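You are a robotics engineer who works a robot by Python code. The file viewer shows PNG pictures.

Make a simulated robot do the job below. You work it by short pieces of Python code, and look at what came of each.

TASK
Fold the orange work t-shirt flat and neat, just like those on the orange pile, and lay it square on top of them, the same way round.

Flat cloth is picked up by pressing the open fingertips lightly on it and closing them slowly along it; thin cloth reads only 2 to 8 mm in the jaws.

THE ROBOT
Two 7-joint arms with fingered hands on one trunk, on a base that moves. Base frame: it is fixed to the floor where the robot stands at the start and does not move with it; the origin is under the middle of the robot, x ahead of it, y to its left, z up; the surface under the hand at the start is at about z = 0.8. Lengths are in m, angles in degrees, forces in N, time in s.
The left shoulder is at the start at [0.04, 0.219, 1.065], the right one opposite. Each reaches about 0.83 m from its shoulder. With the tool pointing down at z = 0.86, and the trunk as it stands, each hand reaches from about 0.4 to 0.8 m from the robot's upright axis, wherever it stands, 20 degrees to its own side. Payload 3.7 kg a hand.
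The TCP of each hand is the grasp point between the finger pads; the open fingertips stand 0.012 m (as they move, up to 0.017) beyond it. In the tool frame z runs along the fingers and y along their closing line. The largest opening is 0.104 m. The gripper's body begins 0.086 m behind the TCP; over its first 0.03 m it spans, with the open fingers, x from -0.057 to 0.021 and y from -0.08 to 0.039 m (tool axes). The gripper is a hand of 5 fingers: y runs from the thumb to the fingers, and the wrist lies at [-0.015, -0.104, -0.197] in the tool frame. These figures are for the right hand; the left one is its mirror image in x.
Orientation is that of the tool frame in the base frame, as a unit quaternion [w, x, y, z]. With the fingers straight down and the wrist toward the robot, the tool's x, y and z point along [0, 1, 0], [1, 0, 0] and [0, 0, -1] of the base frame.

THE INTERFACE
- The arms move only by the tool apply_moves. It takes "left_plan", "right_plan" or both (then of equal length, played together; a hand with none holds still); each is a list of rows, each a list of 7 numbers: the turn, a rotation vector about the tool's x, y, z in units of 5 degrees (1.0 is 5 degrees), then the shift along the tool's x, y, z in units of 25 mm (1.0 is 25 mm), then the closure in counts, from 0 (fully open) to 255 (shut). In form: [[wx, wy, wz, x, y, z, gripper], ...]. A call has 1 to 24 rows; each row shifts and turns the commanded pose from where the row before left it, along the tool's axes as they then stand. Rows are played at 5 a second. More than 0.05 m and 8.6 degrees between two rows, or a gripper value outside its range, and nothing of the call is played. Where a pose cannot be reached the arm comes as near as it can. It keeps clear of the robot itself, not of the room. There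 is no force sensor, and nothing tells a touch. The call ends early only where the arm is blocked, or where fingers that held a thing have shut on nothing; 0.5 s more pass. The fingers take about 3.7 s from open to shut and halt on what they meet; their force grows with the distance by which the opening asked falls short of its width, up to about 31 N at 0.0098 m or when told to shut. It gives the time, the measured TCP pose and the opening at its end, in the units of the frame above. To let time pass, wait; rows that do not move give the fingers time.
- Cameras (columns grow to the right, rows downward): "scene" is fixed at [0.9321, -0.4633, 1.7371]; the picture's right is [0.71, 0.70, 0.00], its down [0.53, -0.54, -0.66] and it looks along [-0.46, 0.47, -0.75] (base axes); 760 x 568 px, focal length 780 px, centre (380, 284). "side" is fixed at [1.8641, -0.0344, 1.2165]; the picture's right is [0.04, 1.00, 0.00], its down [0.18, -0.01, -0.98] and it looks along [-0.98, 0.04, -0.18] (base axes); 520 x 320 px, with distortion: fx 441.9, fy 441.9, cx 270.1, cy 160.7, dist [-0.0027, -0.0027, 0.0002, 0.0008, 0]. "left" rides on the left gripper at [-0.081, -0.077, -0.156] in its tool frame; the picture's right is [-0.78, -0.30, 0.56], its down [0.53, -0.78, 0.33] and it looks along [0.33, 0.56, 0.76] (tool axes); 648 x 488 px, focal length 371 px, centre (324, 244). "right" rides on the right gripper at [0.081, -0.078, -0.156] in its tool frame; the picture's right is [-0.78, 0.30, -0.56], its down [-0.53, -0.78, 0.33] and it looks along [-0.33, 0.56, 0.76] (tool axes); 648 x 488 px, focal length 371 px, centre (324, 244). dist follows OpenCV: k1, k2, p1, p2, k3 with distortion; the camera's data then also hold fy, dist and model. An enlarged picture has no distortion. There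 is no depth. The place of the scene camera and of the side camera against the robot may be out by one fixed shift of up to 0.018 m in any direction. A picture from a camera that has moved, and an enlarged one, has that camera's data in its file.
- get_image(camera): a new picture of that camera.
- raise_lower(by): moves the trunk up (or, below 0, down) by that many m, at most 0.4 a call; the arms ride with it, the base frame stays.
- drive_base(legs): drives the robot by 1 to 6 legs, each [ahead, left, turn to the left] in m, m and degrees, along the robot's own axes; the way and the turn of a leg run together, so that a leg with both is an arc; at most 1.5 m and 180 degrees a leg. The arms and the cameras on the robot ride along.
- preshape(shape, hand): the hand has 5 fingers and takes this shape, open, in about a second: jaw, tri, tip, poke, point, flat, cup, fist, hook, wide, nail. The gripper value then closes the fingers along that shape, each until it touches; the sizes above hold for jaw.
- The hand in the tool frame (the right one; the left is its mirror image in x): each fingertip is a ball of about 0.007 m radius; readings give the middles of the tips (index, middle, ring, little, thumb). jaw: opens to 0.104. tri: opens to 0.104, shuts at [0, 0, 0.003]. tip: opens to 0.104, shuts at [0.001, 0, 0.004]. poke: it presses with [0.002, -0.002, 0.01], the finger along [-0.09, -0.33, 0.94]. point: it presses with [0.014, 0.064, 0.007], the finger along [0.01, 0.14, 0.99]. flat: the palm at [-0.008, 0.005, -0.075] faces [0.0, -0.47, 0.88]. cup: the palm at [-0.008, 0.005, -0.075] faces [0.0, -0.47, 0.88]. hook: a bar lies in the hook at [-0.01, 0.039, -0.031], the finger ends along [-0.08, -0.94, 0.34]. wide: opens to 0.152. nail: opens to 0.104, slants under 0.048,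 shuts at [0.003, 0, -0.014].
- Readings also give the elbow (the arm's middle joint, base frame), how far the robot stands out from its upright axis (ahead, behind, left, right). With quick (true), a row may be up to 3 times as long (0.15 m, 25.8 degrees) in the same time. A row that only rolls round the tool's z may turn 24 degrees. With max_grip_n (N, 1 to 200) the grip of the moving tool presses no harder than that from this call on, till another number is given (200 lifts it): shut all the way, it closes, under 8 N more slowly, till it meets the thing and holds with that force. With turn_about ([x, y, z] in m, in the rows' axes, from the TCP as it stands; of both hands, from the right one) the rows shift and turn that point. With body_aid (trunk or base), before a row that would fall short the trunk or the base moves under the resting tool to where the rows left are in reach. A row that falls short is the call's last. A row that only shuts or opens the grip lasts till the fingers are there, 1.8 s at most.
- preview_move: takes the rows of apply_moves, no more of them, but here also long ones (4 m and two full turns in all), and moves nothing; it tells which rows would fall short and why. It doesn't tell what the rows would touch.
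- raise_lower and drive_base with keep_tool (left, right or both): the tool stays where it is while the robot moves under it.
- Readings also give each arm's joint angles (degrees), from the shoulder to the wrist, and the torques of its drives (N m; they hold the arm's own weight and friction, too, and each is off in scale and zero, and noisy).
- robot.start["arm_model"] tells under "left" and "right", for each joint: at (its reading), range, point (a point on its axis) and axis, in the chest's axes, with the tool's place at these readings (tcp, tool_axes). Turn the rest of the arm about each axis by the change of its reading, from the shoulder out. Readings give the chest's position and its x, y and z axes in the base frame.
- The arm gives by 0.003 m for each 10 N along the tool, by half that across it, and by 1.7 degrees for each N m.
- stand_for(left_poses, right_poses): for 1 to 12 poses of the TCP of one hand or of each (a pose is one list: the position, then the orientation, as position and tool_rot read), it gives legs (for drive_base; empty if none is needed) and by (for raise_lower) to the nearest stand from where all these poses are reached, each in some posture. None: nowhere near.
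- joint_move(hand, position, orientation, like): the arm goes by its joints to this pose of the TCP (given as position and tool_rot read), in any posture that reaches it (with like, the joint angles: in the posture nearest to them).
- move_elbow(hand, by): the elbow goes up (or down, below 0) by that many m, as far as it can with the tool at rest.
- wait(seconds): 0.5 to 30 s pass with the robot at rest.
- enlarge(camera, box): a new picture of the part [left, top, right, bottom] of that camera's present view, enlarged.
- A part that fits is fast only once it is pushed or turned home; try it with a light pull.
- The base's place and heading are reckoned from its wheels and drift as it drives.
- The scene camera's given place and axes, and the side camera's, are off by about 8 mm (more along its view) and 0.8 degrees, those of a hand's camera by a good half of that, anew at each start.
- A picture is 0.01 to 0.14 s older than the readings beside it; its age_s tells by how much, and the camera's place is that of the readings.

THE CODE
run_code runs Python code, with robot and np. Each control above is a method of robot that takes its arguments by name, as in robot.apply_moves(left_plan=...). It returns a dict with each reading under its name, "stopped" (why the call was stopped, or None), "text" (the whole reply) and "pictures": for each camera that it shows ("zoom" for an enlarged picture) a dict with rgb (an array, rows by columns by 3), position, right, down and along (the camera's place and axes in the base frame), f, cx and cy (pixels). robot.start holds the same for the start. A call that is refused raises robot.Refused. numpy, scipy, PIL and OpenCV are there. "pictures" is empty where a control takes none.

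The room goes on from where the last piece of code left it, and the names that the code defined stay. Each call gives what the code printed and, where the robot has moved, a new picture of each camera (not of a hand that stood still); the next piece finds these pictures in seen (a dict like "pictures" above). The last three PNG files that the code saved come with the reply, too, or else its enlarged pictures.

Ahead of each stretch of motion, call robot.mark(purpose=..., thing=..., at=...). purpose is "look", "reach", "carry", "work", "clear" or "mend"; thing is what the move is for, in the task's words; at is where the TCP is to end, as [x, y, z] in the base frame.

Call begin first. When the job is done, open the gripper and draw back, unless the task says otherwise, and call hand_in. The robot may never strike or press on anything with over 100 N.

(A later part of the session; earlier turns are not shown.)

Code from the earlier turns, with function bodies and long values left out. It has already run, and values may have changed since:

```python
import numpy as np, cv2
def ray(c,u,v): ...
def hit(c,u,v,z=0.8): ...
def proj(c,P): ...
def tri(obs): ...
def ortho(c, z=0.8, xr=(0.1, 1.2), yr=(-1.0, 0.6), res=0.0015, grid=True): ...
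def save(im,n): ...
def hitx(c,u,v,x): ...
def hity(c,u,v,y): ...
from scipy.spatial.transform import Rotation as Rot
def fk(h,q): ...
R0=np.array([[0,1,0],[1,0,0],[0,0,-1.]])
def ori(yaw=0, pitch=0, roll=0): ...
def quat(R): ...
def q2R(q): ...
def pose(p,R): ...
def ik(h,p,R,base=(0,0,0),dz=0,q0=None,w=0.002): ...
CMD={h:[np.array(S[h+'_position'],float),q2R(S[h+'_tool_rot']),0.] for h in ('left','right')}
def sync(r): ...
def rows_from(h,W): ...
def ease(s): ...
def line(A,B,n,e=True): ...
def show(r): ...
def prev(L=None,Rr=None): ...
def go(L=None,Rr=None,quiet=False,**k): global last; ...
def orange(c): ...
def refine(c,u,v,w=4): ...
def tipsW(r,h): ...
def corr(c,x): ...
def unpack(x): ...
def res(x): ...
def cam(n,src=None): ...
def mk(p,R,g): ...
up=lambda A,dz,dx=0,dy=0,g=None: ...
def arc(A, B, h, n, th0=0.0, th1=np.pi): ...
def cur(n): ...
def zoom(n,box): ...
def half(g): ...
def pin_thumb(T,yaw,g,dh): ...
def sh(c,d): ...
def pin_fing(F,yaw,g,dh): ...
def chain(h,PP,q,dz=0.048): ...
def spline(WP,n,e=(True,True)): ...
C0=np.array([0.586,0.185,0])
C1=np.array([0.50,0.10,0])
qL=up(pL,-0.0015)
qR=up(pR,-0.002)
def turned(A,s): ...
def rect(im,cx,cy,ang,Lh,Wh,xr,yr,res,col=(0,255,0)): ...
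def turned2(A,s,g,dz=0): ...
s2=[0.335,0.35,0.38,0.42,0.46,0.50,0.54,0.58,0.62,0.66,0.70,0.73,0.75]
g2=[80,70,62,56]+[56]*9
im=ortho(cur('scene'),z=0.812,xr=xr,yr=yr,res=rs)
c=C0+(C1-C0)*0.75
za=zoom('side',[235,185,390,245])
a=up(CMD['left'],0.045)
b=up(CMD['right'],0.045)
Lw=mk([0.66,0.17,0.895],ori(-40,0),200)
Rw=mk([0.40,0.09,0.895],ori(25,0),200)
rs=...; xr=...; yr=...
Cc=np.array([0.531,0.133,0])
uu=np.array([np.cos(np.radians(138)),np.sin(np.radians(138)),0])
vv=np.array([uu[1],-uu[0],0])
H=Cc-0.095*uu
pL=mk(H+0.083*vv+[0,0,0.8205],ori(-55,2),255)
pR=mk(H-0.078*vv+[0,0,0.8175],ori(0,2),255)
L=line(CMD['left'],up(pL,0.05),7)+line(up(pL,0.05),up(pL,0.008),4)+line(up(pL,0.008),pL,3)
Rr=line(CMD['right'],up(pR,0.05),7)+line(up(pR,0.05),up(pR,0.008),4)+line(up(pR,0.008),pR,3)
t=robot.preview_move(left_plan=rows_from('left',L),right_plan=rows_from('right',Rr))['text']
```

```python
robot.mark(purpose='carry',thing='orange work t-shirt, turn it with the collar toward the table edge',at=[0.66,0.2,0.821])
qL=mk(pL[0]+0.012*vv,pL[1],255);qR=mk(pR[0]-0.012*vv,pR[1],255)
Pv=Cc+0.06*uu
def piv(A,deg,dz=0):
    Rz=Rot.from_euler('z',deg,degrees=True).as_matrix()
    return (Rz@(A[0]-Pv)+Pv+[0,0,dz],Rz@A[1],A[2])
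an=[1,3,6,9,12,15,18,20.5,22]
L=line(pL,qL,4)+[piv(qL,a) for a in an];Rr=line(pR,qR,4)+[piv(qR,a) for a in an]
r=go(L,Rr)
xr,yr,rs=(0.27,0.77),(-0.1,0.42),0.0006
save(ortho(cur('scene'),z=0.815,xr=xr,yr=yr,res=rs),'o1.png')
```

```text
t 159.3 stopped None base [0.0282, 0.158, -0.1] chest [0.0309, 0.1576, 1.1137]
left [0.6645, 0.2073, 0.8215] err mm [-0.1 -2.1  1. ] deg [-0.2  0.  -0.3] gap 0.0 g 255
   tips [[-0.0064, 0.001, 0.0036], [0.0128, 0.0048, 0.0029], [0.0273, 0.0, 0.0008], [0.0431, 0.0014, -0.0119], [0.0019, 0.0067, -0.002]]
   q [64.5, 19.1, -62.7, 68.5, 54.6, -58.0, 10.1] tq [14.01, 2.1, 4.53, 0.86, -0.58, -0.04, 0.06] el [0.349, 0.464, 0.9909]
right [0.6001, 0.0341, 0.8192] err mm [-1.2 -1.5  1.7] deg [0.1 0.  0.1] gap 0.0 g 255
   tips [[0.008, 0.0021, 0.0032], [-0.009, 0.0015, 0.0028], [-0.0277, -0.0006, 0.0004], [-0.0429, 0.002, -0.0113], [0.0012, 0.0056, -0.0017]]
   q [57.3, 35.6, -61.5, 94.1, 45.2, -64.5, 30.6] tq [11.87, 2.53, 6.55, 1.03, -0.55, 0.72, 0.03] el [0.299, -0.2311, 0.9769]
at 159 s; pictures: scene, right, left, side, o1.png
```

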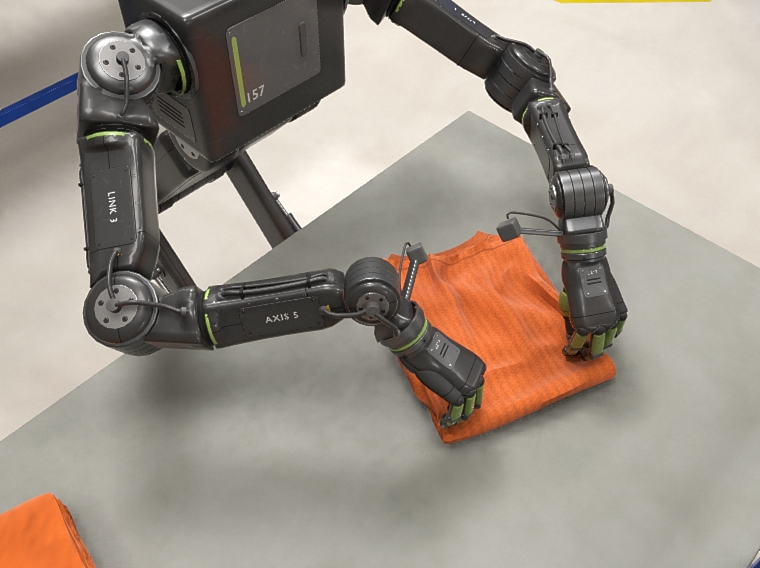

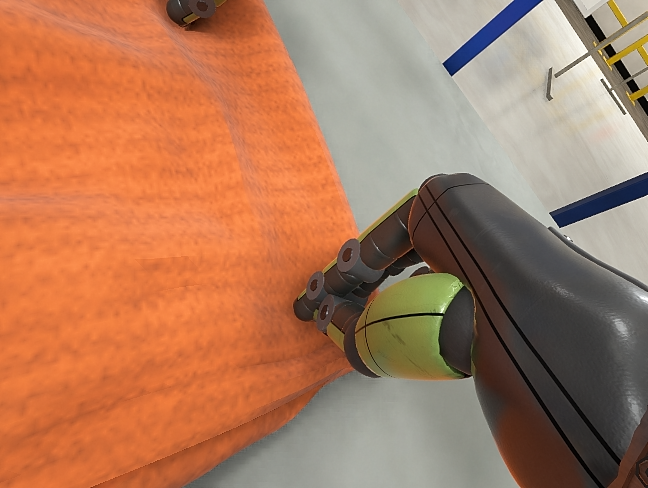

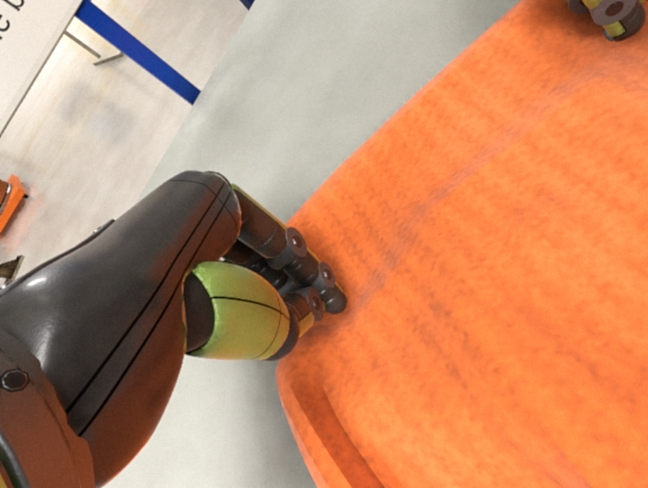

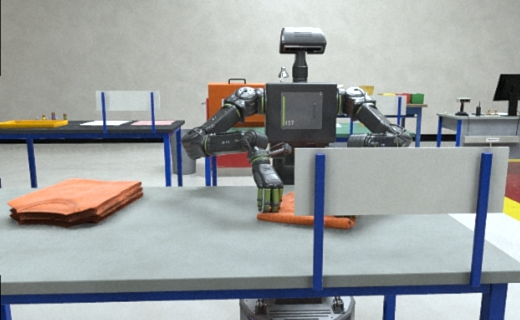

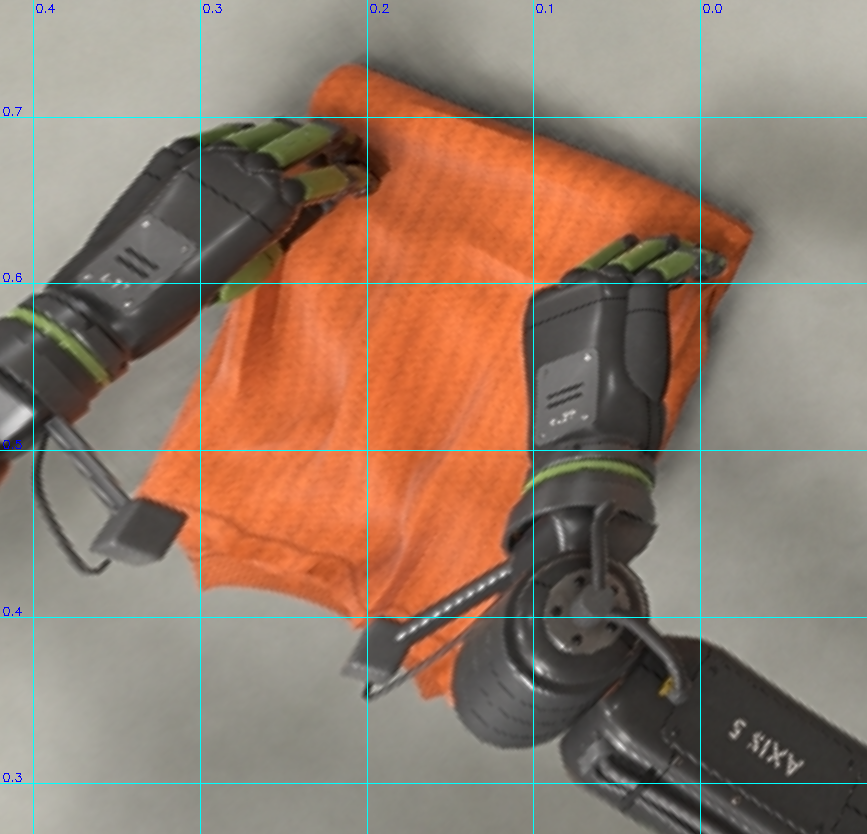

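```python
qL2=mk(qL[0]+0.002*vv,qL[1],255);qR2=mk(qR[0]-0.002*vv,qR[1],255)
an=[23,25,28,31,34,37,40,43,45,46]
r=go([piv(qL2,a) for a in an],[piv(qR2,a) for a in an])
xr,yr,rs=(0.27,0.77),(-0.05,0.47),0.0006
save(ortho(cur('scene'),z=0.815,xr=xr,yr=yr,res=rs),'o1.png')
```

```text
t 163.8 stopped None base [0.0282, 0.158, -0.1] chest [0.031, 0.158, 1.1137]
left [0.6352, 0.2791, 0.8209] err mm [ 0.9 -1.6  0.4] deg [-0.3 -0.3 -0.3] gap 0.0 g 255
   tips [[-0.0064, 0.001, 0.0036], [0.0128, 0.0048, 0.0029], [0.0273, 0.0, 0.0008], [0.0431, 0.0014, -0.0119], [0.0019, 0.0067, -0.002]]
   q [59.4, 29.6, -61.9, 86.9, 37.3, -68.6, 42.2] tq [11.7, 3.46, 5.42, 1.42, -0.46, -0.46, -0.05] el [0.3189, 0.5191, 0.9781]
right [0.6469, 0.0912, 0.8197] err mm [-0.6 -1.   2.2] deg [ 0.  -0.2 -0.1] gap 0.0 g 255
   tips [[0.008, 0.0021, 0.0032], [-0.009, 0.0015, 0.0028], [-0.0277, -0.0006, 0.0004], [-0.0429, 0.002, -0.0113], [0.0012, 0.0056, -0.0017]]
   q [63.9, 23.3, -62.3, 70.0, 66.8, -57.5, -8.1] tq [13.56, 1.14, 5.55, 0.9, -0.11, 0.84, -0.02] el [0.3412, -0.1699, 0.992]
at 164 s; pictures: scene, right, left, side, o1.png
```

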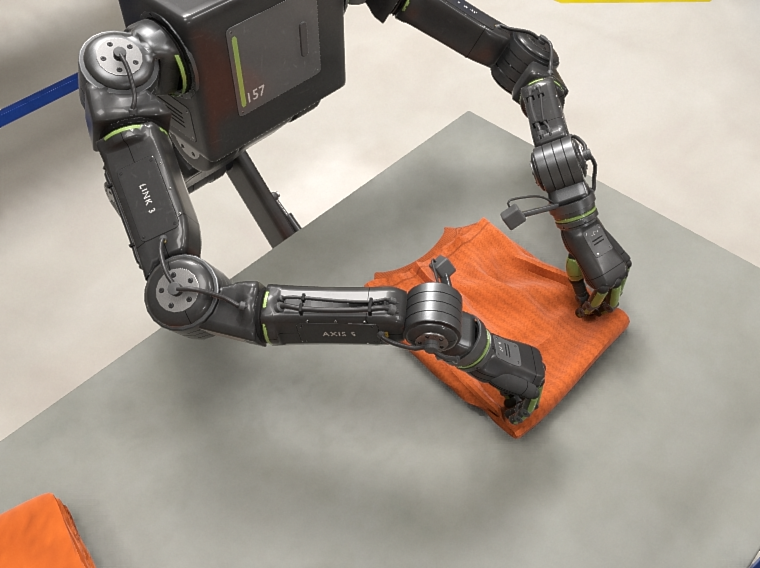

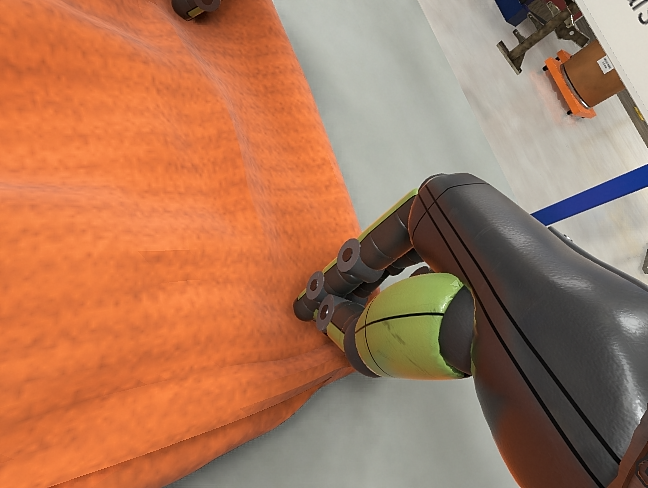

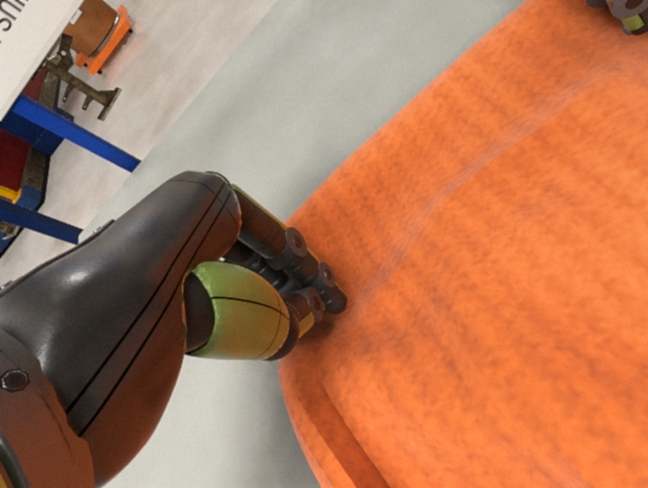

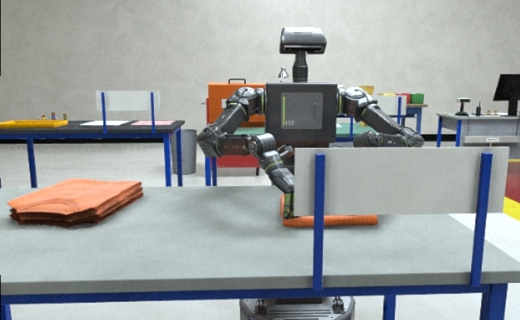

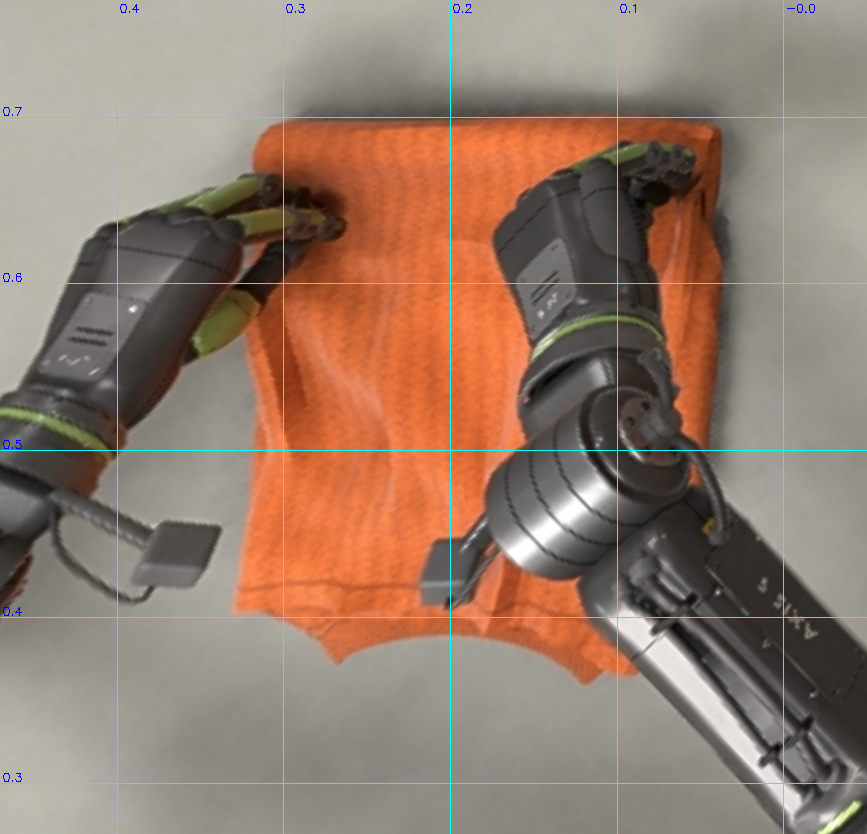

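```python
pL=mk([0.485,0.268,0.8200],ori(-15,2),255);pR=mk([0.475,0.112,0.8175],ori(20,2),255)
robot.mark(purpose='reach',thing='orange work t-shirt, folded',at=[float(v) for v in pL[0]])
def hop(A,B,h=0.045,n=(3,7,3,2)):
    a=up(A,h*0.8);b=up(B,h);b=(b[0],B[1],B[2])
    return line(A,a,n[0])+line(a,b,n[1])+line(b,up(B,0.007),n[2])+line(up(B,0.007),B,n[3])
L=hop(CMD['left'],pL);Rr=hop(CMD['right'],pR)
t=robot.preview_move(left_plan=rows_from('left',L),right_plan=rows_from('right',Rr))['text'];print(t)
if t.startswith('every row'):
    r=go(L,Rr)
    save(ortho(cur('scene'),z=0.815,xr=xr,yr=yr,res=rs),'o1.png')
```

```text
every row is in reach
left fingertips at the last pose, as now bent (base frame): [[0.485, 0.262, 0.816], [0.494, 0.279, 0.816], [0.493, 0.294, 0.818], [0.498, 0.309, 0.831], [0.492, 0.268, 0.821]]
right fingertips at the last pose, as now bent (base frame): [[0.473, 0.12, 0.813], [0.479, 0.105, 0.814], [0.484, 0.085, 0.817], [0.49, 0.072, 0.83], [0.478, 0.114, 0.819]]
t 167.8 stopped None base [0.0282, 0.158, -0.1] chest [0.0299, 0.1582, 1.114]
left [0.4851, 0.2679, 0.8204] err mm [ 0.1 -0.1  0.4] deg [-0.2 -0.3  0. ] gap 0.0 g 255
   tips [[-0.0042, 0.0001, 0.0036], [0.0128, 0.0048, 0.0029], [0.0273, 0.0, 0.0008], [0.0423, 0.0013, -0.0124], [0.0029, 0.0094, -0.0047]]
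   q [50.2, 42.2, -64.3, 121.7, 31.8, -78.6, 55.2] tq [9.28, 3.66, 4.84, 1.15, -0.35, 0.16, -0.04] el [0.2652, 0.5768, 0.9629]
right [0.4738, 0.1108, 0.8183] err mm [-1.2 -1.2  0.8] deg [-0.1 -0.1 -0.1] gap 0.0 g 255
   tips [[0.0049, -0.0028, 0.0023], [-0.0097, 0.0024, 0.0039], [-0.0277, -0.0006, 0.0004], [-0.0421, 0.0019, -0.0124], [-0.0003, 0.0109, -0.0049]]
   q [53.2, 32.9, -69.2, 119.4, 30.0, -81.5, 56.2] tq [10.69, 0.2, 5.96, 1.27, -0.57, 0.74, 0.02] el [0.294, -0.2171, 0.9541]
at 168 s; pictures: scene, right, left, side, o1.png
```

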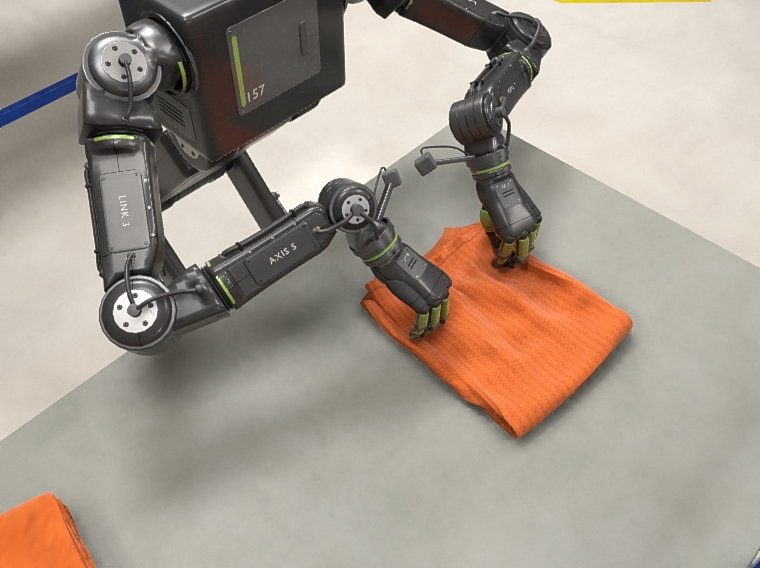

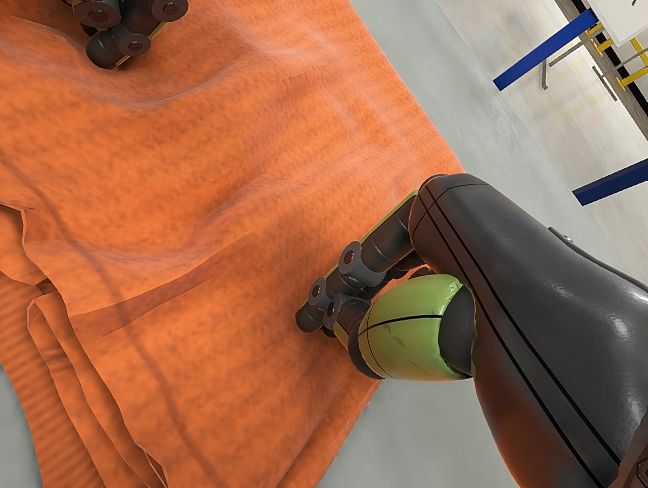

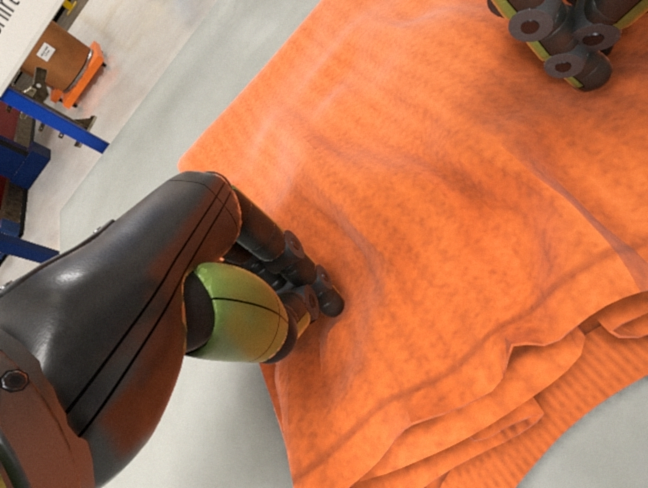

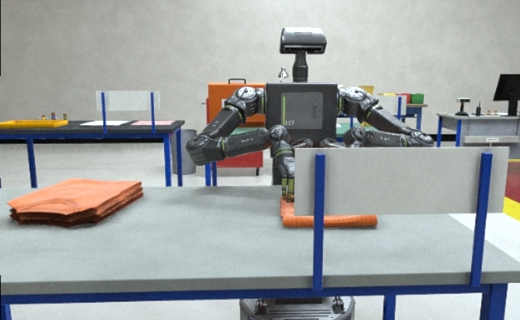

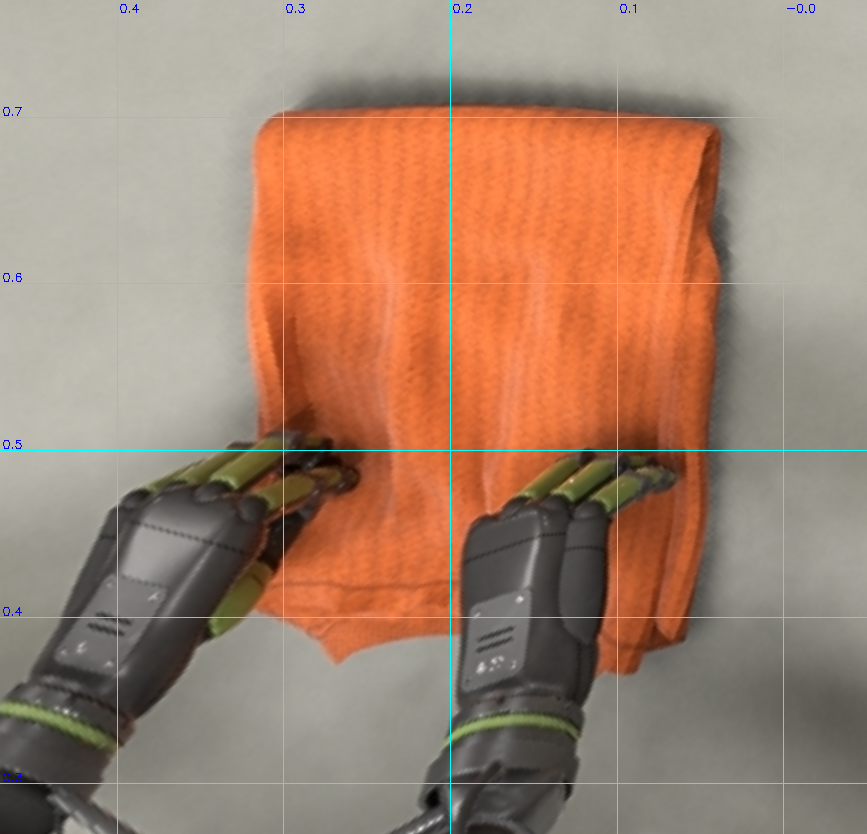

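```python
robot.mark(purpose='carry',thing='orange work t-shirt, slide the collar end over the table edge',at=[0.235,0.277,0.819])
a=up(CMD['left'],-0.0018);b=up(CMD['right'],-0.0014)
L=[a]+line(a,up(a,0,-0.010,0.008),5);Rr=[b]+line(b,up(b,0,0.0,-0.011),5)
r=go(L,Rr)
zc=(CMD['left'][0][2],CMD['right'][0][2])
r=robot.drive_base(legs=[[-0.235,0,0]]);sync(r);show(r);last=r
xr,yr,rs=(0.05,0.55),(-0.05,0.47),0.0006
save(ortho(cur('scene'),z=0.812,xr=xr,yr=yr,res=rs),'o1.png')
```

```text
t 169.7 stopped None base [0.0282, 0.158, -0.1] chest [0.0304, 0.1583, 1.1139]
left [0.477, 0.2754, 0.8198] err mm [ 2.  -0.6  1.6] deg [-0.4 -0.5  0. ] gap 0.0 g 255
   tips [[-0.0064, -0.0015, 0.0017], [0.013, 0.004, 0.0033], [0.0273, 0.0, 0.0008], [0.0423, 0.0013, -0.0124], [0.0017, 0.0114, -0.0043]]
   q [49.2, 44.2, -64.0, 123.9, 31.4, -78.1, 55.7] tq [7.29, 4.83, 4.0, 1.48, 0.04, -0.51, -0.08] el [0.2572, 0.5861, 0.9639]
right [0.4742, 0.1019, 0.8174] err mm [-0.8  0.9  1.3] deg [ 0.2 -0.1  0.1] gap 0.0 g 255
   tips [[0.0072, -0.0018, 0.0013], [-0.0101, 0.0034, 0.0043], [-0.0277, -0.0006, 0.0004], [-0.0421, 0.0019, -0.0124], [0.0005, 0.0122, -0.0041]]
   q [52.7, 34.7, -68.7, 120.1, 30.5, -80.3, 55.5] tq [9.73, 3.38, 6.15, 1.04, -0.55, 0.06, -0.09] el [0.289, -0.2261, 0.9561]
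t 178.5 stopped None base [-0.2167, 0.1606, -0.3] chest [-0.2159, 0.1578, 1.1138]
left [0.2318, 0.2739, 0.8198] err mm [0. 0. 0.] deg [0. 0. 0.] gap 0.0 g 255
   tips [[-0.0064, -0.0015, 0.0017], [0.013, 0.004, 0.0033], [0.0273, 0.0, 0.0008], [0.0423, 0.0013, -0.0124], [0.002, 0.0121, -0.005]]
   q [49.2, 44.3, -64.0, 123.8, 31.4, -78.2, 55.6] tq [7.54, 2.92, 3.76, 1.34, 0.04, -0.1, -0.09] el [0.013, 0.584, 0.9638]
right [0.2284, 0.0983, 0.8174] err mm [0. 0. 0.] deg [0. 0. 0.] gap 0.0 g 255
   tips [[0.0072, -0.0018, 0.0013], [-0.0101, 0.0034, 0.0043], [-0.0277, -0.0006, 0.0004], [-0.0421, 0.0019, -0.0124], [-0.0004, 0.0126, -0.0043]]
   q [52.7, 34.8, -68.7, 120.0, 30.4, -80.2, 55.5] tq [9.6, 1.9, 5.38, 1.0, -0.22, 0.28, -0.04] el [0.042, -0.2279, 0.9561]
at 179 s; pictures: scene, right, left, side, o1.png
```

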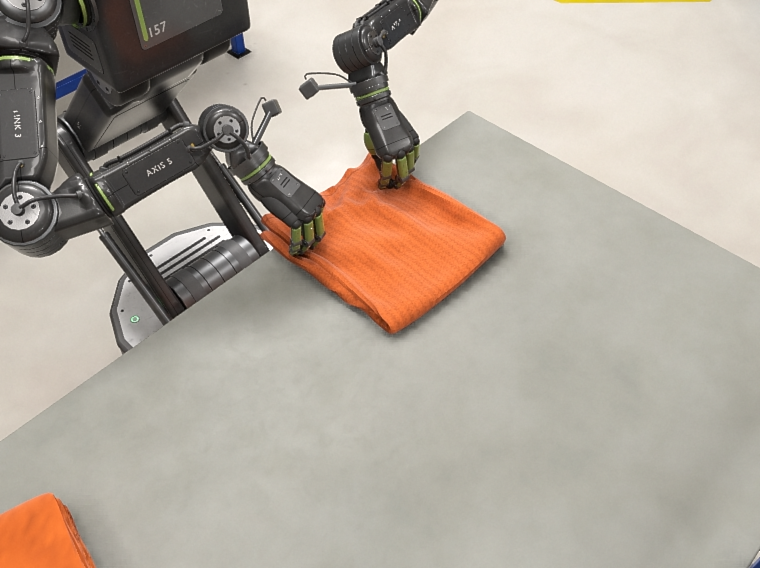

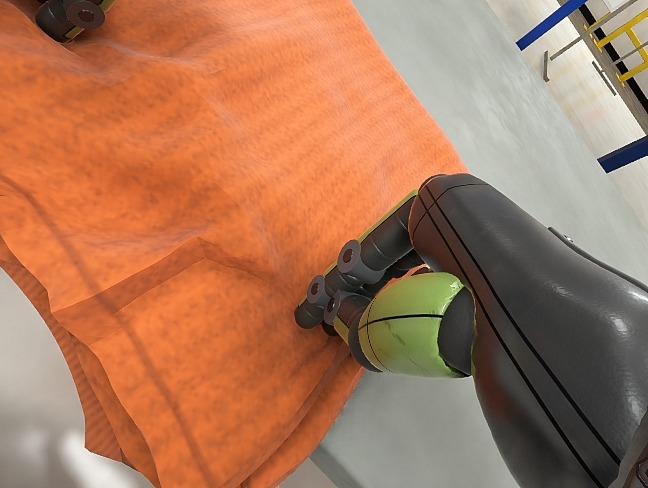

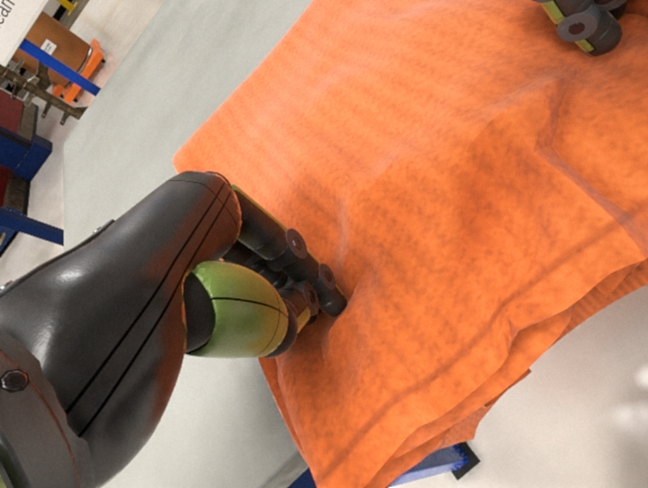

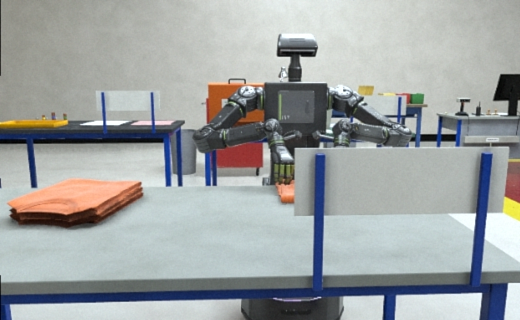

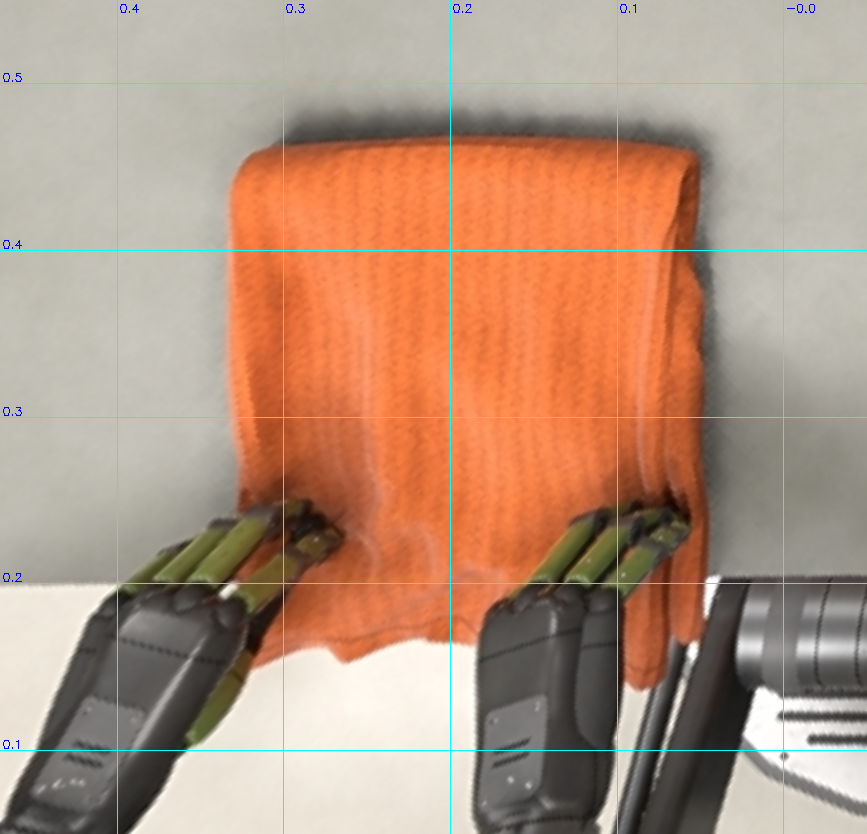

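```python
def ori2(h,yaw,pitch,toe):
    s=1 if h=='right' else -1
    return Rot.from_euler('z',yaw,degrees=True).as_matrix()@R0@Rot.from_euler('x',-pitch,degrees=True).as_matrix()@Rot.from_euler('y',s*toe,degrees=True).as_matrix()
print(ori2('right',0,70,20).round(2))
def simpath(h,WP,base,dz,q,n=6):
    # WP: (p,R); follow in small steps
    for A,B in zip(WP,WP[1:]):
        worst=0
        for p,R,_ in line((*A,0),(*B,0),n,False):
            q2,ep,er,el=ik(h,p,R,base,dz,q);worst=max(worst,np.abs(q2-q).max());q=q2
        print('  ',h,np.round(p,2),q.round(0),round(ep,1),round(er,1),el.round(2),'step',round(worst))
    return q
for dz in (0.05,0.15):
    print('dz',dz)
    for h,y in (('left',0.295),('right',0.105)):
        bg=(-0.35,0.16,0)
        WP=[([0.10,y,0.86+dz-0.05],ori(-15 if h=='left' else 20,2)),([0.07,y,0.84],ori2(h,0,45,20)),([0.11,y,0.80],ori2(h,0,70,20)),([0.178,y,0.808],ori2(h,0,70,20)),([0.22,y,0.95],ori2(h,0,45,20)),([0.33,y,1.09],ori2(h,0,25,20)),([0.38,y,1.19],ori2(h,0,15,20))]
        q=simpath(h,WP,bg,dz,np.array(last[h+'_joint angles']))
        yy=0.16+(0.095 if h=='left' else -0.095)
        WP=[([0.38,y,1.19],ori2(h,0,15,20)),([0.11,yy,1.15],ori2(h,0,10,20)),([0.2,yy,1.0],ori2(h,0,-12,20)),([0.27,yy,0.89],ori2(h,0,-25,20)),([0.31,yy,0.89],ori2(h,0,-15,20))]
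        q=simpath(h,WP,bg,dz,q)
```

```text
[[-0.32  0.34  0.88]
 [ 0.94  0.    0.34]
 [ 0.12  0.94 -0.32]]
dz 0.05
   left [0.07 0.3  0.84] [  8.  56. -54. 132. -48. -47. 103.] 0.0 0.0 [-0.27  0.63  0.93] step 19
   left [0.11 0.3  0.8 ] [   9.   44.  -60.  103. -102.  -53.  141.] 0.0 0.0 [-0.26  0.59  0.88] step 10
   left [0.18 0.3  0.81] [  18.   40.  -59.   94. -101.  -47.  145.] 0.0 0.0 [-0.22  0.57  0.88] step 2
   left [0.22 0.3  0.95] [ 50.  53. -65. 118. -11. -45.  92.] 0.0 0.0 [-0.15  0.62  0.99] step 17
   left [0.33 0.3  1.09] [ 88.  38. -69.  85.  54. -52.  54.] 0.0 0.0 [-0.05  0.56  1.11] step 13
   left [0.38 0.3  1.19] [104.  17. -64.  41.  73. -64.  27.] 0.0 0.0 [-0.02  0.46  1.2 ] step 11
   left [0.11 0.26 1.15] [101.  45. -62. 118.  74. -87.  78.] 0.0 0.0 [-0.08  0.59  1.17] step 21
   left [0.2  0.26 1.  ] [ 87.  36. -71.  91.  77. -79.  62.] 0.0 0.0 [-0.05  0.55  1.11] step 6
   left [0.27 0.26 0.89] [ 81.  20. -73.  53.  82. -76.  41.] 0.0 0.0 [-0.01  0.47  1.07] step 9
   left [0.31 0.26 0.89] [ 81.  19. -74.  51.  78. -67.  38.] 0.0 0.0 [-0.01  0.47  1.07] step 2
   right [0.07 0.1  0.84] [ 21.  42. -70. 130. -47. -61.  95.] 0.0 0.0 [-0.22 -0.26  0.89] step 16
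   right [0.11 0.1  0.8 ] [ 21.  35. -76. 101. -92. -61. 129.] 0.0 0.0 [-0.21 -0.23  0.86] step 8
   right [0.18 0.1  0.81] [ 28.  32. -74.  92. -89. -55. 133.] 0.0 0.0 [-0.18 -0.21  0.87] step 2
   right [0.22 0.1  0.95] [ 55.  39. -70. 116. -13. -56.  90.] 0.0 0.0 [-0.1  -0.24  0.97] step 14
   right [0.33 0.1  1.09] [ 86.  27. -66.  82.  44. -59.  60.] 0.0 0.0 [-0.02 -0.19  1.1 ] step 11
   right [0.38 0.1  1.19] [103.   7. -60.  37.  64. -65.  32.] 0.0 0.0 [-0.01 -0.08  1.2 ] step 12
   right [0.11 0.06 1.15] [ 96.  42. -55. 118.  71. -92.  76.] 0.0 0.0 [-0.07 -0.26  1.15] step 23
   right [0.2  0.06 1.  ] [ 82.  35. -63.  91.  73. -84.  61.] 0.0 0.0 [-0.04 -0.22  1.09] step 6
   right [0.27 0.06 0.89] [ 78.  19. -67.  53.  76. -79.  40.] 0.0 0.0 [-0.01 -0.15  1.06] step 9
   right [0.31 0.06 0.89] [ 78.  18. -67.  51.  72. -69.  38.] 0.0 0.0 [-0.01 -0.14  1.06] step 2
dz 0.15
   left [0.07 0.3  0.84] [  2.  48. -56. 114. -71. -42. 121.] 0.0 0.0 [-0.29  0.6   0.99] step 24
   left [0.11 0.3  0.8 ] [  12.   35.  -67.   78. -114.  -63.  157.] 0.0 0.0 [-0.25  0.54  0.95] step 10
   left [0.18 0.3  0.81] [  20.   30.  -66.   69. -113.  -58.  162.] 0.0 0.0 [-0.21  0.52  0.95] step 2
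   left [0.22 0.3  0.95] [ 38.  48. -65. 108. -33. -38. 105.] 0.0 0.0 [-0.17  0.6   1.04] step 17
   left [0.33 0.3  1.09] [ 82.  41. -80.  87.  43. -41.  66.] 0.0 0.0 [-0.06  0.57  1.19] step 14
   left [0.38 0.3  1.19] [ 96.  26. -76.  57.  74. -53.  37.] 0.0 0.0 [-0.02  0.5   1.25] step 7
   left [0.11 0.26 1.15] [ 96.  51. -76. 128.  62. -75.  86.] 0.0 0.0 [-0.1   0.61  1.24] step 17
   left [0.2  0.26 1.  ] [ 83.  39. -83.  93.  72. -64.  65.] 0.0 0.0 [-0.05  0.56  1.19] step 7
   left [0.27 0.26 0.89] [ 75.  18. -82.  47.  86. -64.  37.] 0.0 0.0 [-0.01  0.46  1.14] step 11
   left [0.31 0.26 0.89] [ 75.  17. -82.  44.  82. -54.  34.] 0.0 0.0 [-0.01  0.45  1.14] step 2
   right [0.07 0.1  0.84] [ 15.  38. -72. 112. -65. -54. 113.] 0.0 0.0 [-0.24 -0.24  0.96] step 19
   right [0.11 0.1  0.8 ] [  20.   26.  -80.   76. -103.  -68.  146.] 0.0 0.0 [-0.21 -0.18  0.94] step 8
   right [0.18 0.1  0.81] [  27.   22.  -79.   66. -101.  -63.  152.] 0.0 0.0 [-0.17 -0.16  0.95] step 2
   right [0.22 0.1  0.95] [ 44.  37. -73. 106. -32. -49. 102.] 0.0 0.0 [-0.12 -0.23  1.03] step 14
   right [0.33 0.1  1.09] [ 79.  30. -75.  85.  35. -49.  71.] 0.0 0.0 [-0.03 -0.2   1.17] step 12
   right [0.38 0.1  1.19] [ 94.  16. -70.  54.  63. -56.  44.] 0.0 0.0 [-0.   -0.13  1.24] step 7
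   right [0.11 0.06 1.15] [ 89.  49. -68. 128.  60. -79.  83.] 0.0 0.0 [-0.09 -0.29  1.22] step 18
   right [0.2  0.06 1.  ] [ 77.  38. -75.  94.  69. -69.  64.] 0.0 0.0 [-0.05 -0.24  1.16] step 7
   right [0.27 0.06 0.89] [ 72.  18. -75.  47.  80. -66.  36.] 0.0 0.0 [-0.02 -0.14  1.13] step 11
   right [0.31 0.06 0.89] [ 72.  16. -75.  44.  76. -57.  34.] 0.0 0.0 [-0.01 -0.13  1.13] step 2
at 179 s; pictures: none, as the robot has not moved
```

```python
robot.mark(purpose='reach',thing='orange work t-shirt, collar end',at=[0.07,0.295,0.81])
L=line(CMD['left'],up(CMD['left'],0.03),3)+line(up(CMD['left'],0.03),up(CMD['left'],0.055,0,0.01,g=215),3)
Rr=line(CMD['right'],up(CMD['right'],0.03),3)+line(up(CMD['right'],0.03),up(CMD['right'],0.055,0,0.0,g=215),3)
r=go(L,Rr,quiet=True)
r=robot.drive_base(legs=[[-0.135,0,0]]);sync(r);last=r
L=line(CMD['left'],mk([0.065,0.297,0.812],ori2('left',0,62,20),20),18)
Rr=line(CMD['right'],mk([0.065,0.100,0.812],ori2('right',0,62,20),20),18)
t=robot.preview_move(left_plan=rows_from('left',L),right_plan=rows_from('right',Rr))['text'];print(t)
if t.startswith('every row'):
    r=go(L,Rr)
    za=zoom('scene',[230,130,530,355]);save(za['rgb'],'z0.png')
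else: show(r)
```

```text
every row is in reach
left fingertips at the last pose, as now bent (base frame): [[0.073, 0.29, 0.824], [0.079, 0.306, 0.822], [0.08, 0.322, 0.821], [0.076, 0.341, 0.826], [0.06, 0.296, 0.797]]
right fingertips at the last pose, as now bent (base frame): [[0.073, 0.107, 0.825], [0.079, 0.091, 0.823], [0.08, 0.073, 0.821], [0.076, 0.055, 0.826], [0.06, 0.101, 0.797]]
t 187.9 stopped None base [-0.3554, 0.1593, -0.5] chest [-0.3547, 0.1584, 1.1141]
left [0.0648, 0.297, 0.8125] err mm [-0.2  0.   0.5] deg [-0.3 -0.3 -0.2] gap 0.0959 g 20
   tips [[-0.0061, 0.055, 0.0044], [0.0106, 0.0543, 0.0036], [0.0285, 0.0556, 0.0014], [0.0417, 0.0511, -0.0165], [0.0006, -0.0558, 0.0031]]
   q [0.0, 49.6, -53.9, 116.9, -91.9, -48.0, 130.7] tq [4.31, 6.45, 4.37, 4.83, -0.77, -0.67, 0.11] el [-0.3009, 0.6079, 0.8969]
right [0.0642, 0.0998, 0.8127] err mm [-0.8 -0.2  0.7] deg [-0.3 -0.2  0.2] gap 0.0952 g 20
   tips [[0.006, 0.0551, 0.0043], [-0.0119, 0.0551, 0.0036], [-0.0278, 0.0545, 0.0003], [-0.0435, 0.0538, -0.017], [-0.0003, -0.0563, 0.0028]]
   q [13.5, 39.6, -71.2, 114.9, -83.3, -56.5, 116.6] tq [6.03, 4.71, 4.05, 3.4, -1.11, -0.4, 0.01] el [-0.25, -0.2492, 0.867]
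at 188 s; pictures: scene, right, left, side, z0.png
```

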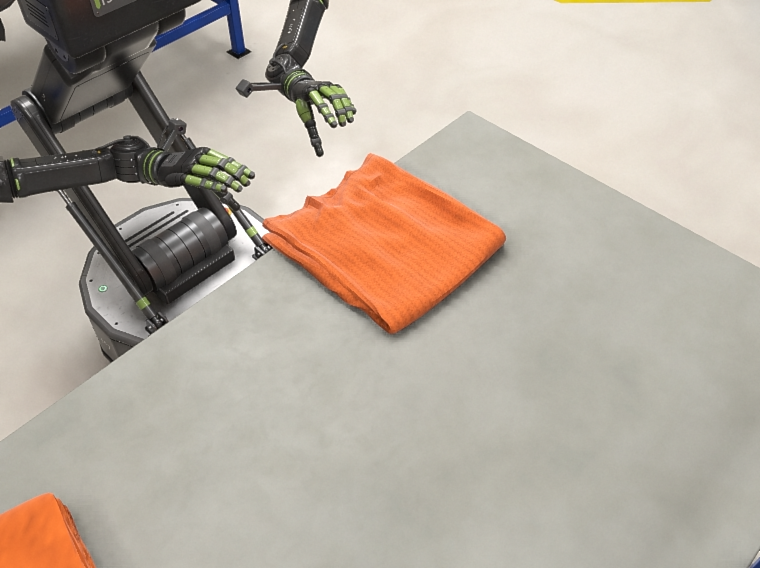

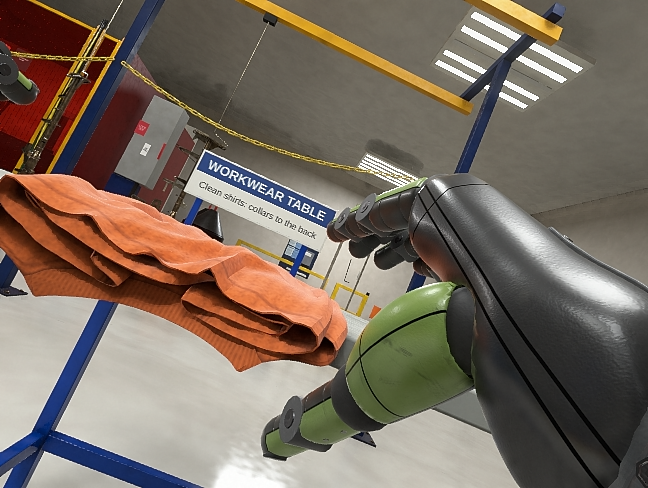

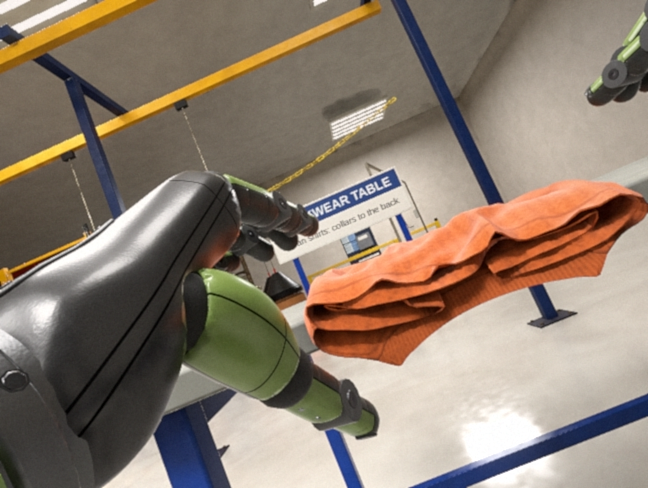

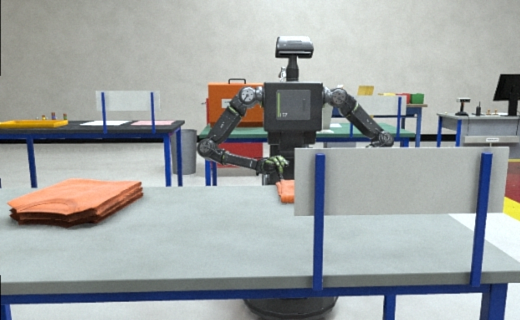

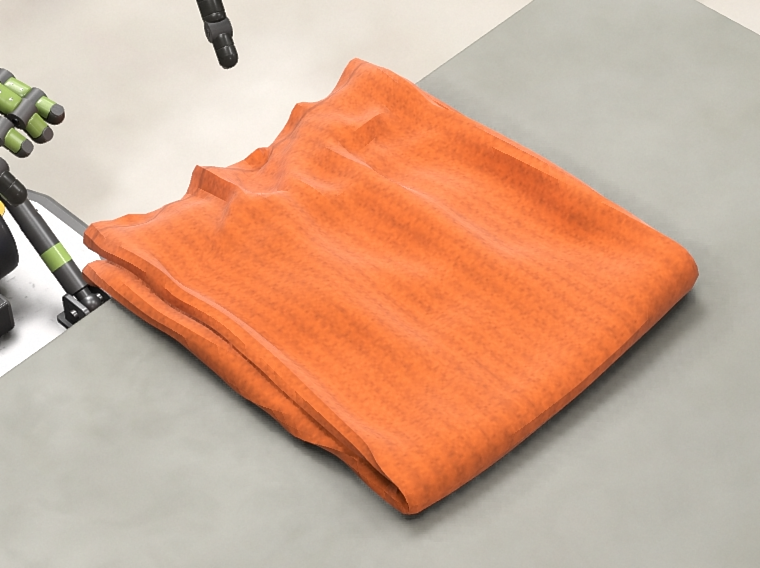

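```python
cl,cr,cs=cur('left'),cur('right'),cur('scene')
print('neck R',tri([(cr,*refine(cr,240,372)),(cl,*refine(cl,599,276))]))
print('neck L',tri([(cr,*refine(cr,33,296)),(cl,*refine(cl,399,366))]))
print('hem peak',tri([(cr,237,247),(cl,492,204)]),tri([(cr,237,247),(za,196,166)]))
print('hem R corner',tri([(cr,333,305),(za,85,237)]))
print('sh R corner',tri([(cr,342,350),(za,84,272)]))
print('hem L corner',tri([(cl,310,292),(za,357,59)]))
print('flap L',tri([(cr,112,287),(cl,443,308)]),'flap R',tri([(cr,183,300),(cl,487,262)]))
z1_=zoom('right',[150,230,370,400]);z2_=zoom('left',[280,220,500,390])
save(np.hstack([z2_['rgb'],z1_['rgb']]),'z0.png')
# table edge from the hand cameras
for c,uv in ((cl,(190,372)),(cl,(628,168)),(cr,(355,320))): print('edge',hitx(c,*uv,0.195).round(3))
```

```text
neck R (array([0.13242673, 0.12803344, 0.75701523]), [array([ 1.9, -5.3]), array([3.6, 4.6])])
neck L (array([0.13725679, 0.27172404, 0.75005128]), [array([ 1.7, -2.8]), array([1.3, 2.8])])
hem peak (array([0.1474813 , 0.16607201, 0.8305624 ]), [array([ 0.4, -0.8]), array([0.4, 0.8])]) (array([0.1617025 , 0.16351543, 0.82624895]), [array([3.8, 7. ]), array([ 4. , -8.3])])
hem R corner (array([0.15229315, 0.07731062, 0.81485429]), [array([7. , 7.4]), array([ 8.6, -7.9])])
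sh R corner (array([0.15609203, 0.06334316, 0.78903801]), [array([1.3, 1.2]), array([ 1.6, -1.1])])
hem L corner (array([0.16119059, 0.31370381, 0.82168721]), [array([1.7, 0.7]), array([ 0.9, -1.9])])
flap L (array([0.13700598, 0.22951902, 0.77516717]), [array([ 1.8, -3.6]), array([1.9, 3.4])]) flap R (array([0.14630086, 0.18574623, 0.78766646]), [array([ 3.4, -9.4]), array([5.5, 8.3])])
edge [0.195 0.446 0.798]
edge [0.195 0.036 0.817]
edge [0.195 0.056 0.812]
at 188 s; pictures: z0.png
```

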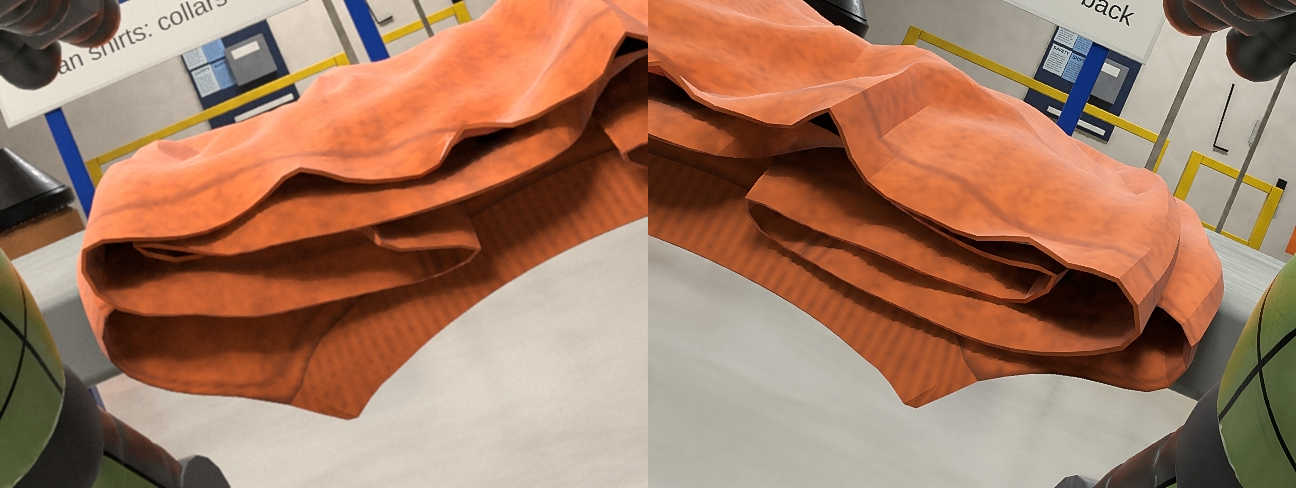

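```python
def overlay(n,box,hs,r=None,gam=0.7):
    r=r or last;z=zoom(n,box);im=(255*(z['rgb']/255.)**gam).astype(np.uint8)
    for h in hs:
        for P in tipsW(r,h):
            u,v=proj(z,P);rad=0.007*z['f']/((P-z['position'])@z['along']);cv2.circle(im,(int(u),int(v)),int(rad),(0,255,255),1)
    return z,im
a_,i1=overlay('scene',[290,95,380,163],['left']);b_,i2=overlay('scene',[185,145,275,213],['right'])
save(np.hstack([i1,i2]),'z0.png')
for z,h in ((a_,'left'),(b_,'right')):
    P=tipsW(last,h)[4];print(proj(z,P).round(),(proj(z,P+[0.01,0,0])-proj(z,P)).round(),(proj(z,P+[0,0.01,0])-proj(z,P)).round(),(proj(z,P+[0,0,0.01])-proj(z,P)).round())
```

```text
[254. 488.] [30. 20.] [ 32. -21.] [ -3. -35.]
[451. 501.] [30. 23.] [ 37. -23.] [ -7. -35.]
at 188 s; pictures: z0.png
```

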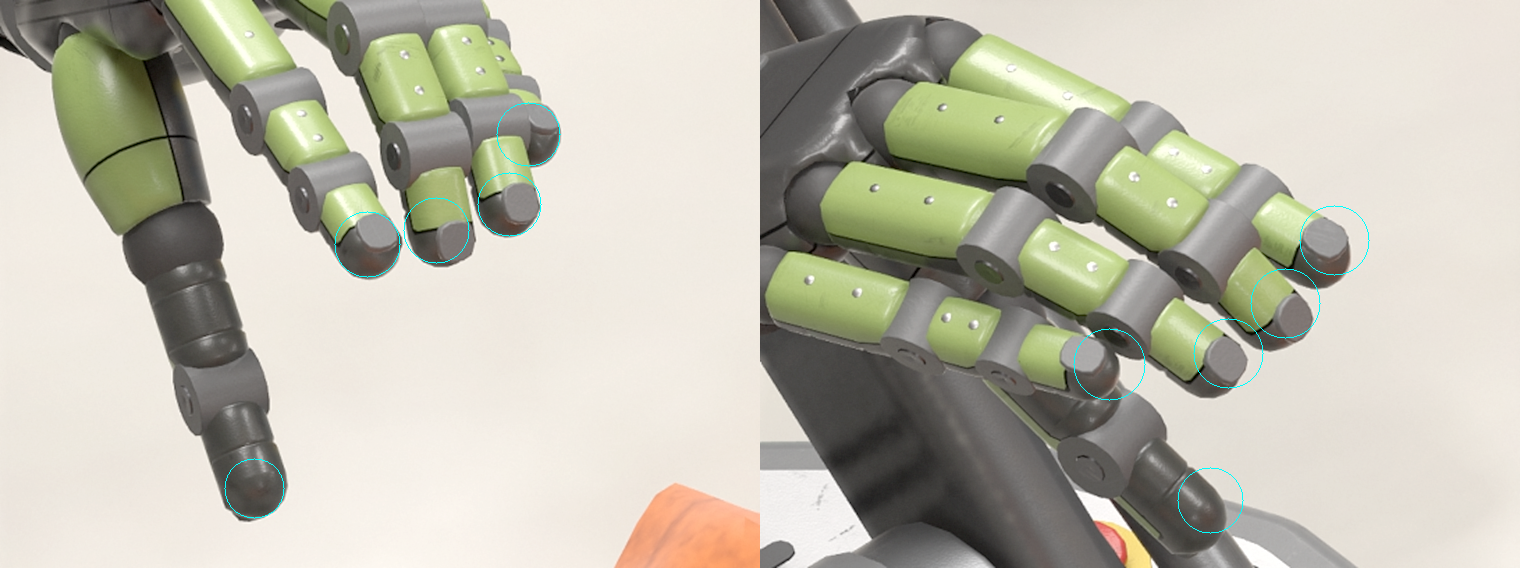

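```python
robot.mark(purpose='reach',thing='orange work t-shirt, collar end',at=[0.179,0.290,0.797])
def ap(h,y):
    return spline([CMD[h],mk([0.105,y,0.794],ori2(h,0,72,20),15),mk([0.15,y,0.793],ori2(h,0,74,20),15),mk([0.179,y,0.797],ori2(h,0,74,20),20)],12)
L=ap('left',0.290);Rr=ap('right',0.106)
t=robot.preview_move(left_plan=rows_from('left',L),right_plan=rows_from('right',Rr))['text'];print(t)
if t.startswith('every row'):
    r=go(L,Rr)
    za=zoom('scene',[220,120,420,270]);save(za['rgb'],'z0.png')
```

```text
every row is in reach
left fingertips at the last pose, as now bent (base frame): [[0.196, 0.283, 0.85], [0.201, 0.299, 0.848], [0.204, 0.316, 0.848], [0.192, 0.335, 0.847], [0.166, 0.289, 0.743]]
right fingertips at the last pose, as now bent (base frame): [[0.195, 0.113, 0.85], [0.201, 0.097, 0.849], [0.203, 0.08, 0.848], [0.192, 0.06, 0.85], [0.166, 0.107, 0.743]]
t 191.6 stopped None base [-0.3554, 0.1593, -0.5] chest [-0.3535, 0.1584, 1.1142]
left [0.179, 0.2896, 0.7975] err mm [ 0.  -0.4  0.5] deg [ 0.1 -0.1 -0.2] gap 0.0972 g 20
   tips [[-0.0059, 0.0525, 0.0054], [0.0106, 0.0543, 0.0036], [0.0285, 0.0556, 0.0014], [0.0418, 0.0539, -0.0171], [0.0, -0.0559, 0.0015]]
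   q [17.7, 36.5, -58.0, 87.6, -109.8, -50.2, 151.7] tq [7.77, 4.6, 4.88, 3.91, -0.45, -1.05, 0.03] el [-0.223, 0.5522, 0.8649]
right [0.1782, 0.1058, 0.7978] err mm [-0.8 -0.2  0.8] deg [-0.1 -0.2  0.2] gap 0.0949 g 20
   tips [[0.0061, 0.0509, 0.0043], [-0.0105, 0.0562, 0.0035], [-0.0291, 0.0557, 0.0004], [-0.0434, 0.0548, -0.0178], [0.0003, -0.0548, 0.003]]
   q [26.2, 28.5, -71.3, 85.2, -99.3, -56.2, 139.9] tq [9.19, 2.49, 5.02, 2.77, -0.81, -0.98, 0.03] el [-0.1831, -0.196, 0.859]
at 192 s; pictures: scene, right, left, side, z0.png
```

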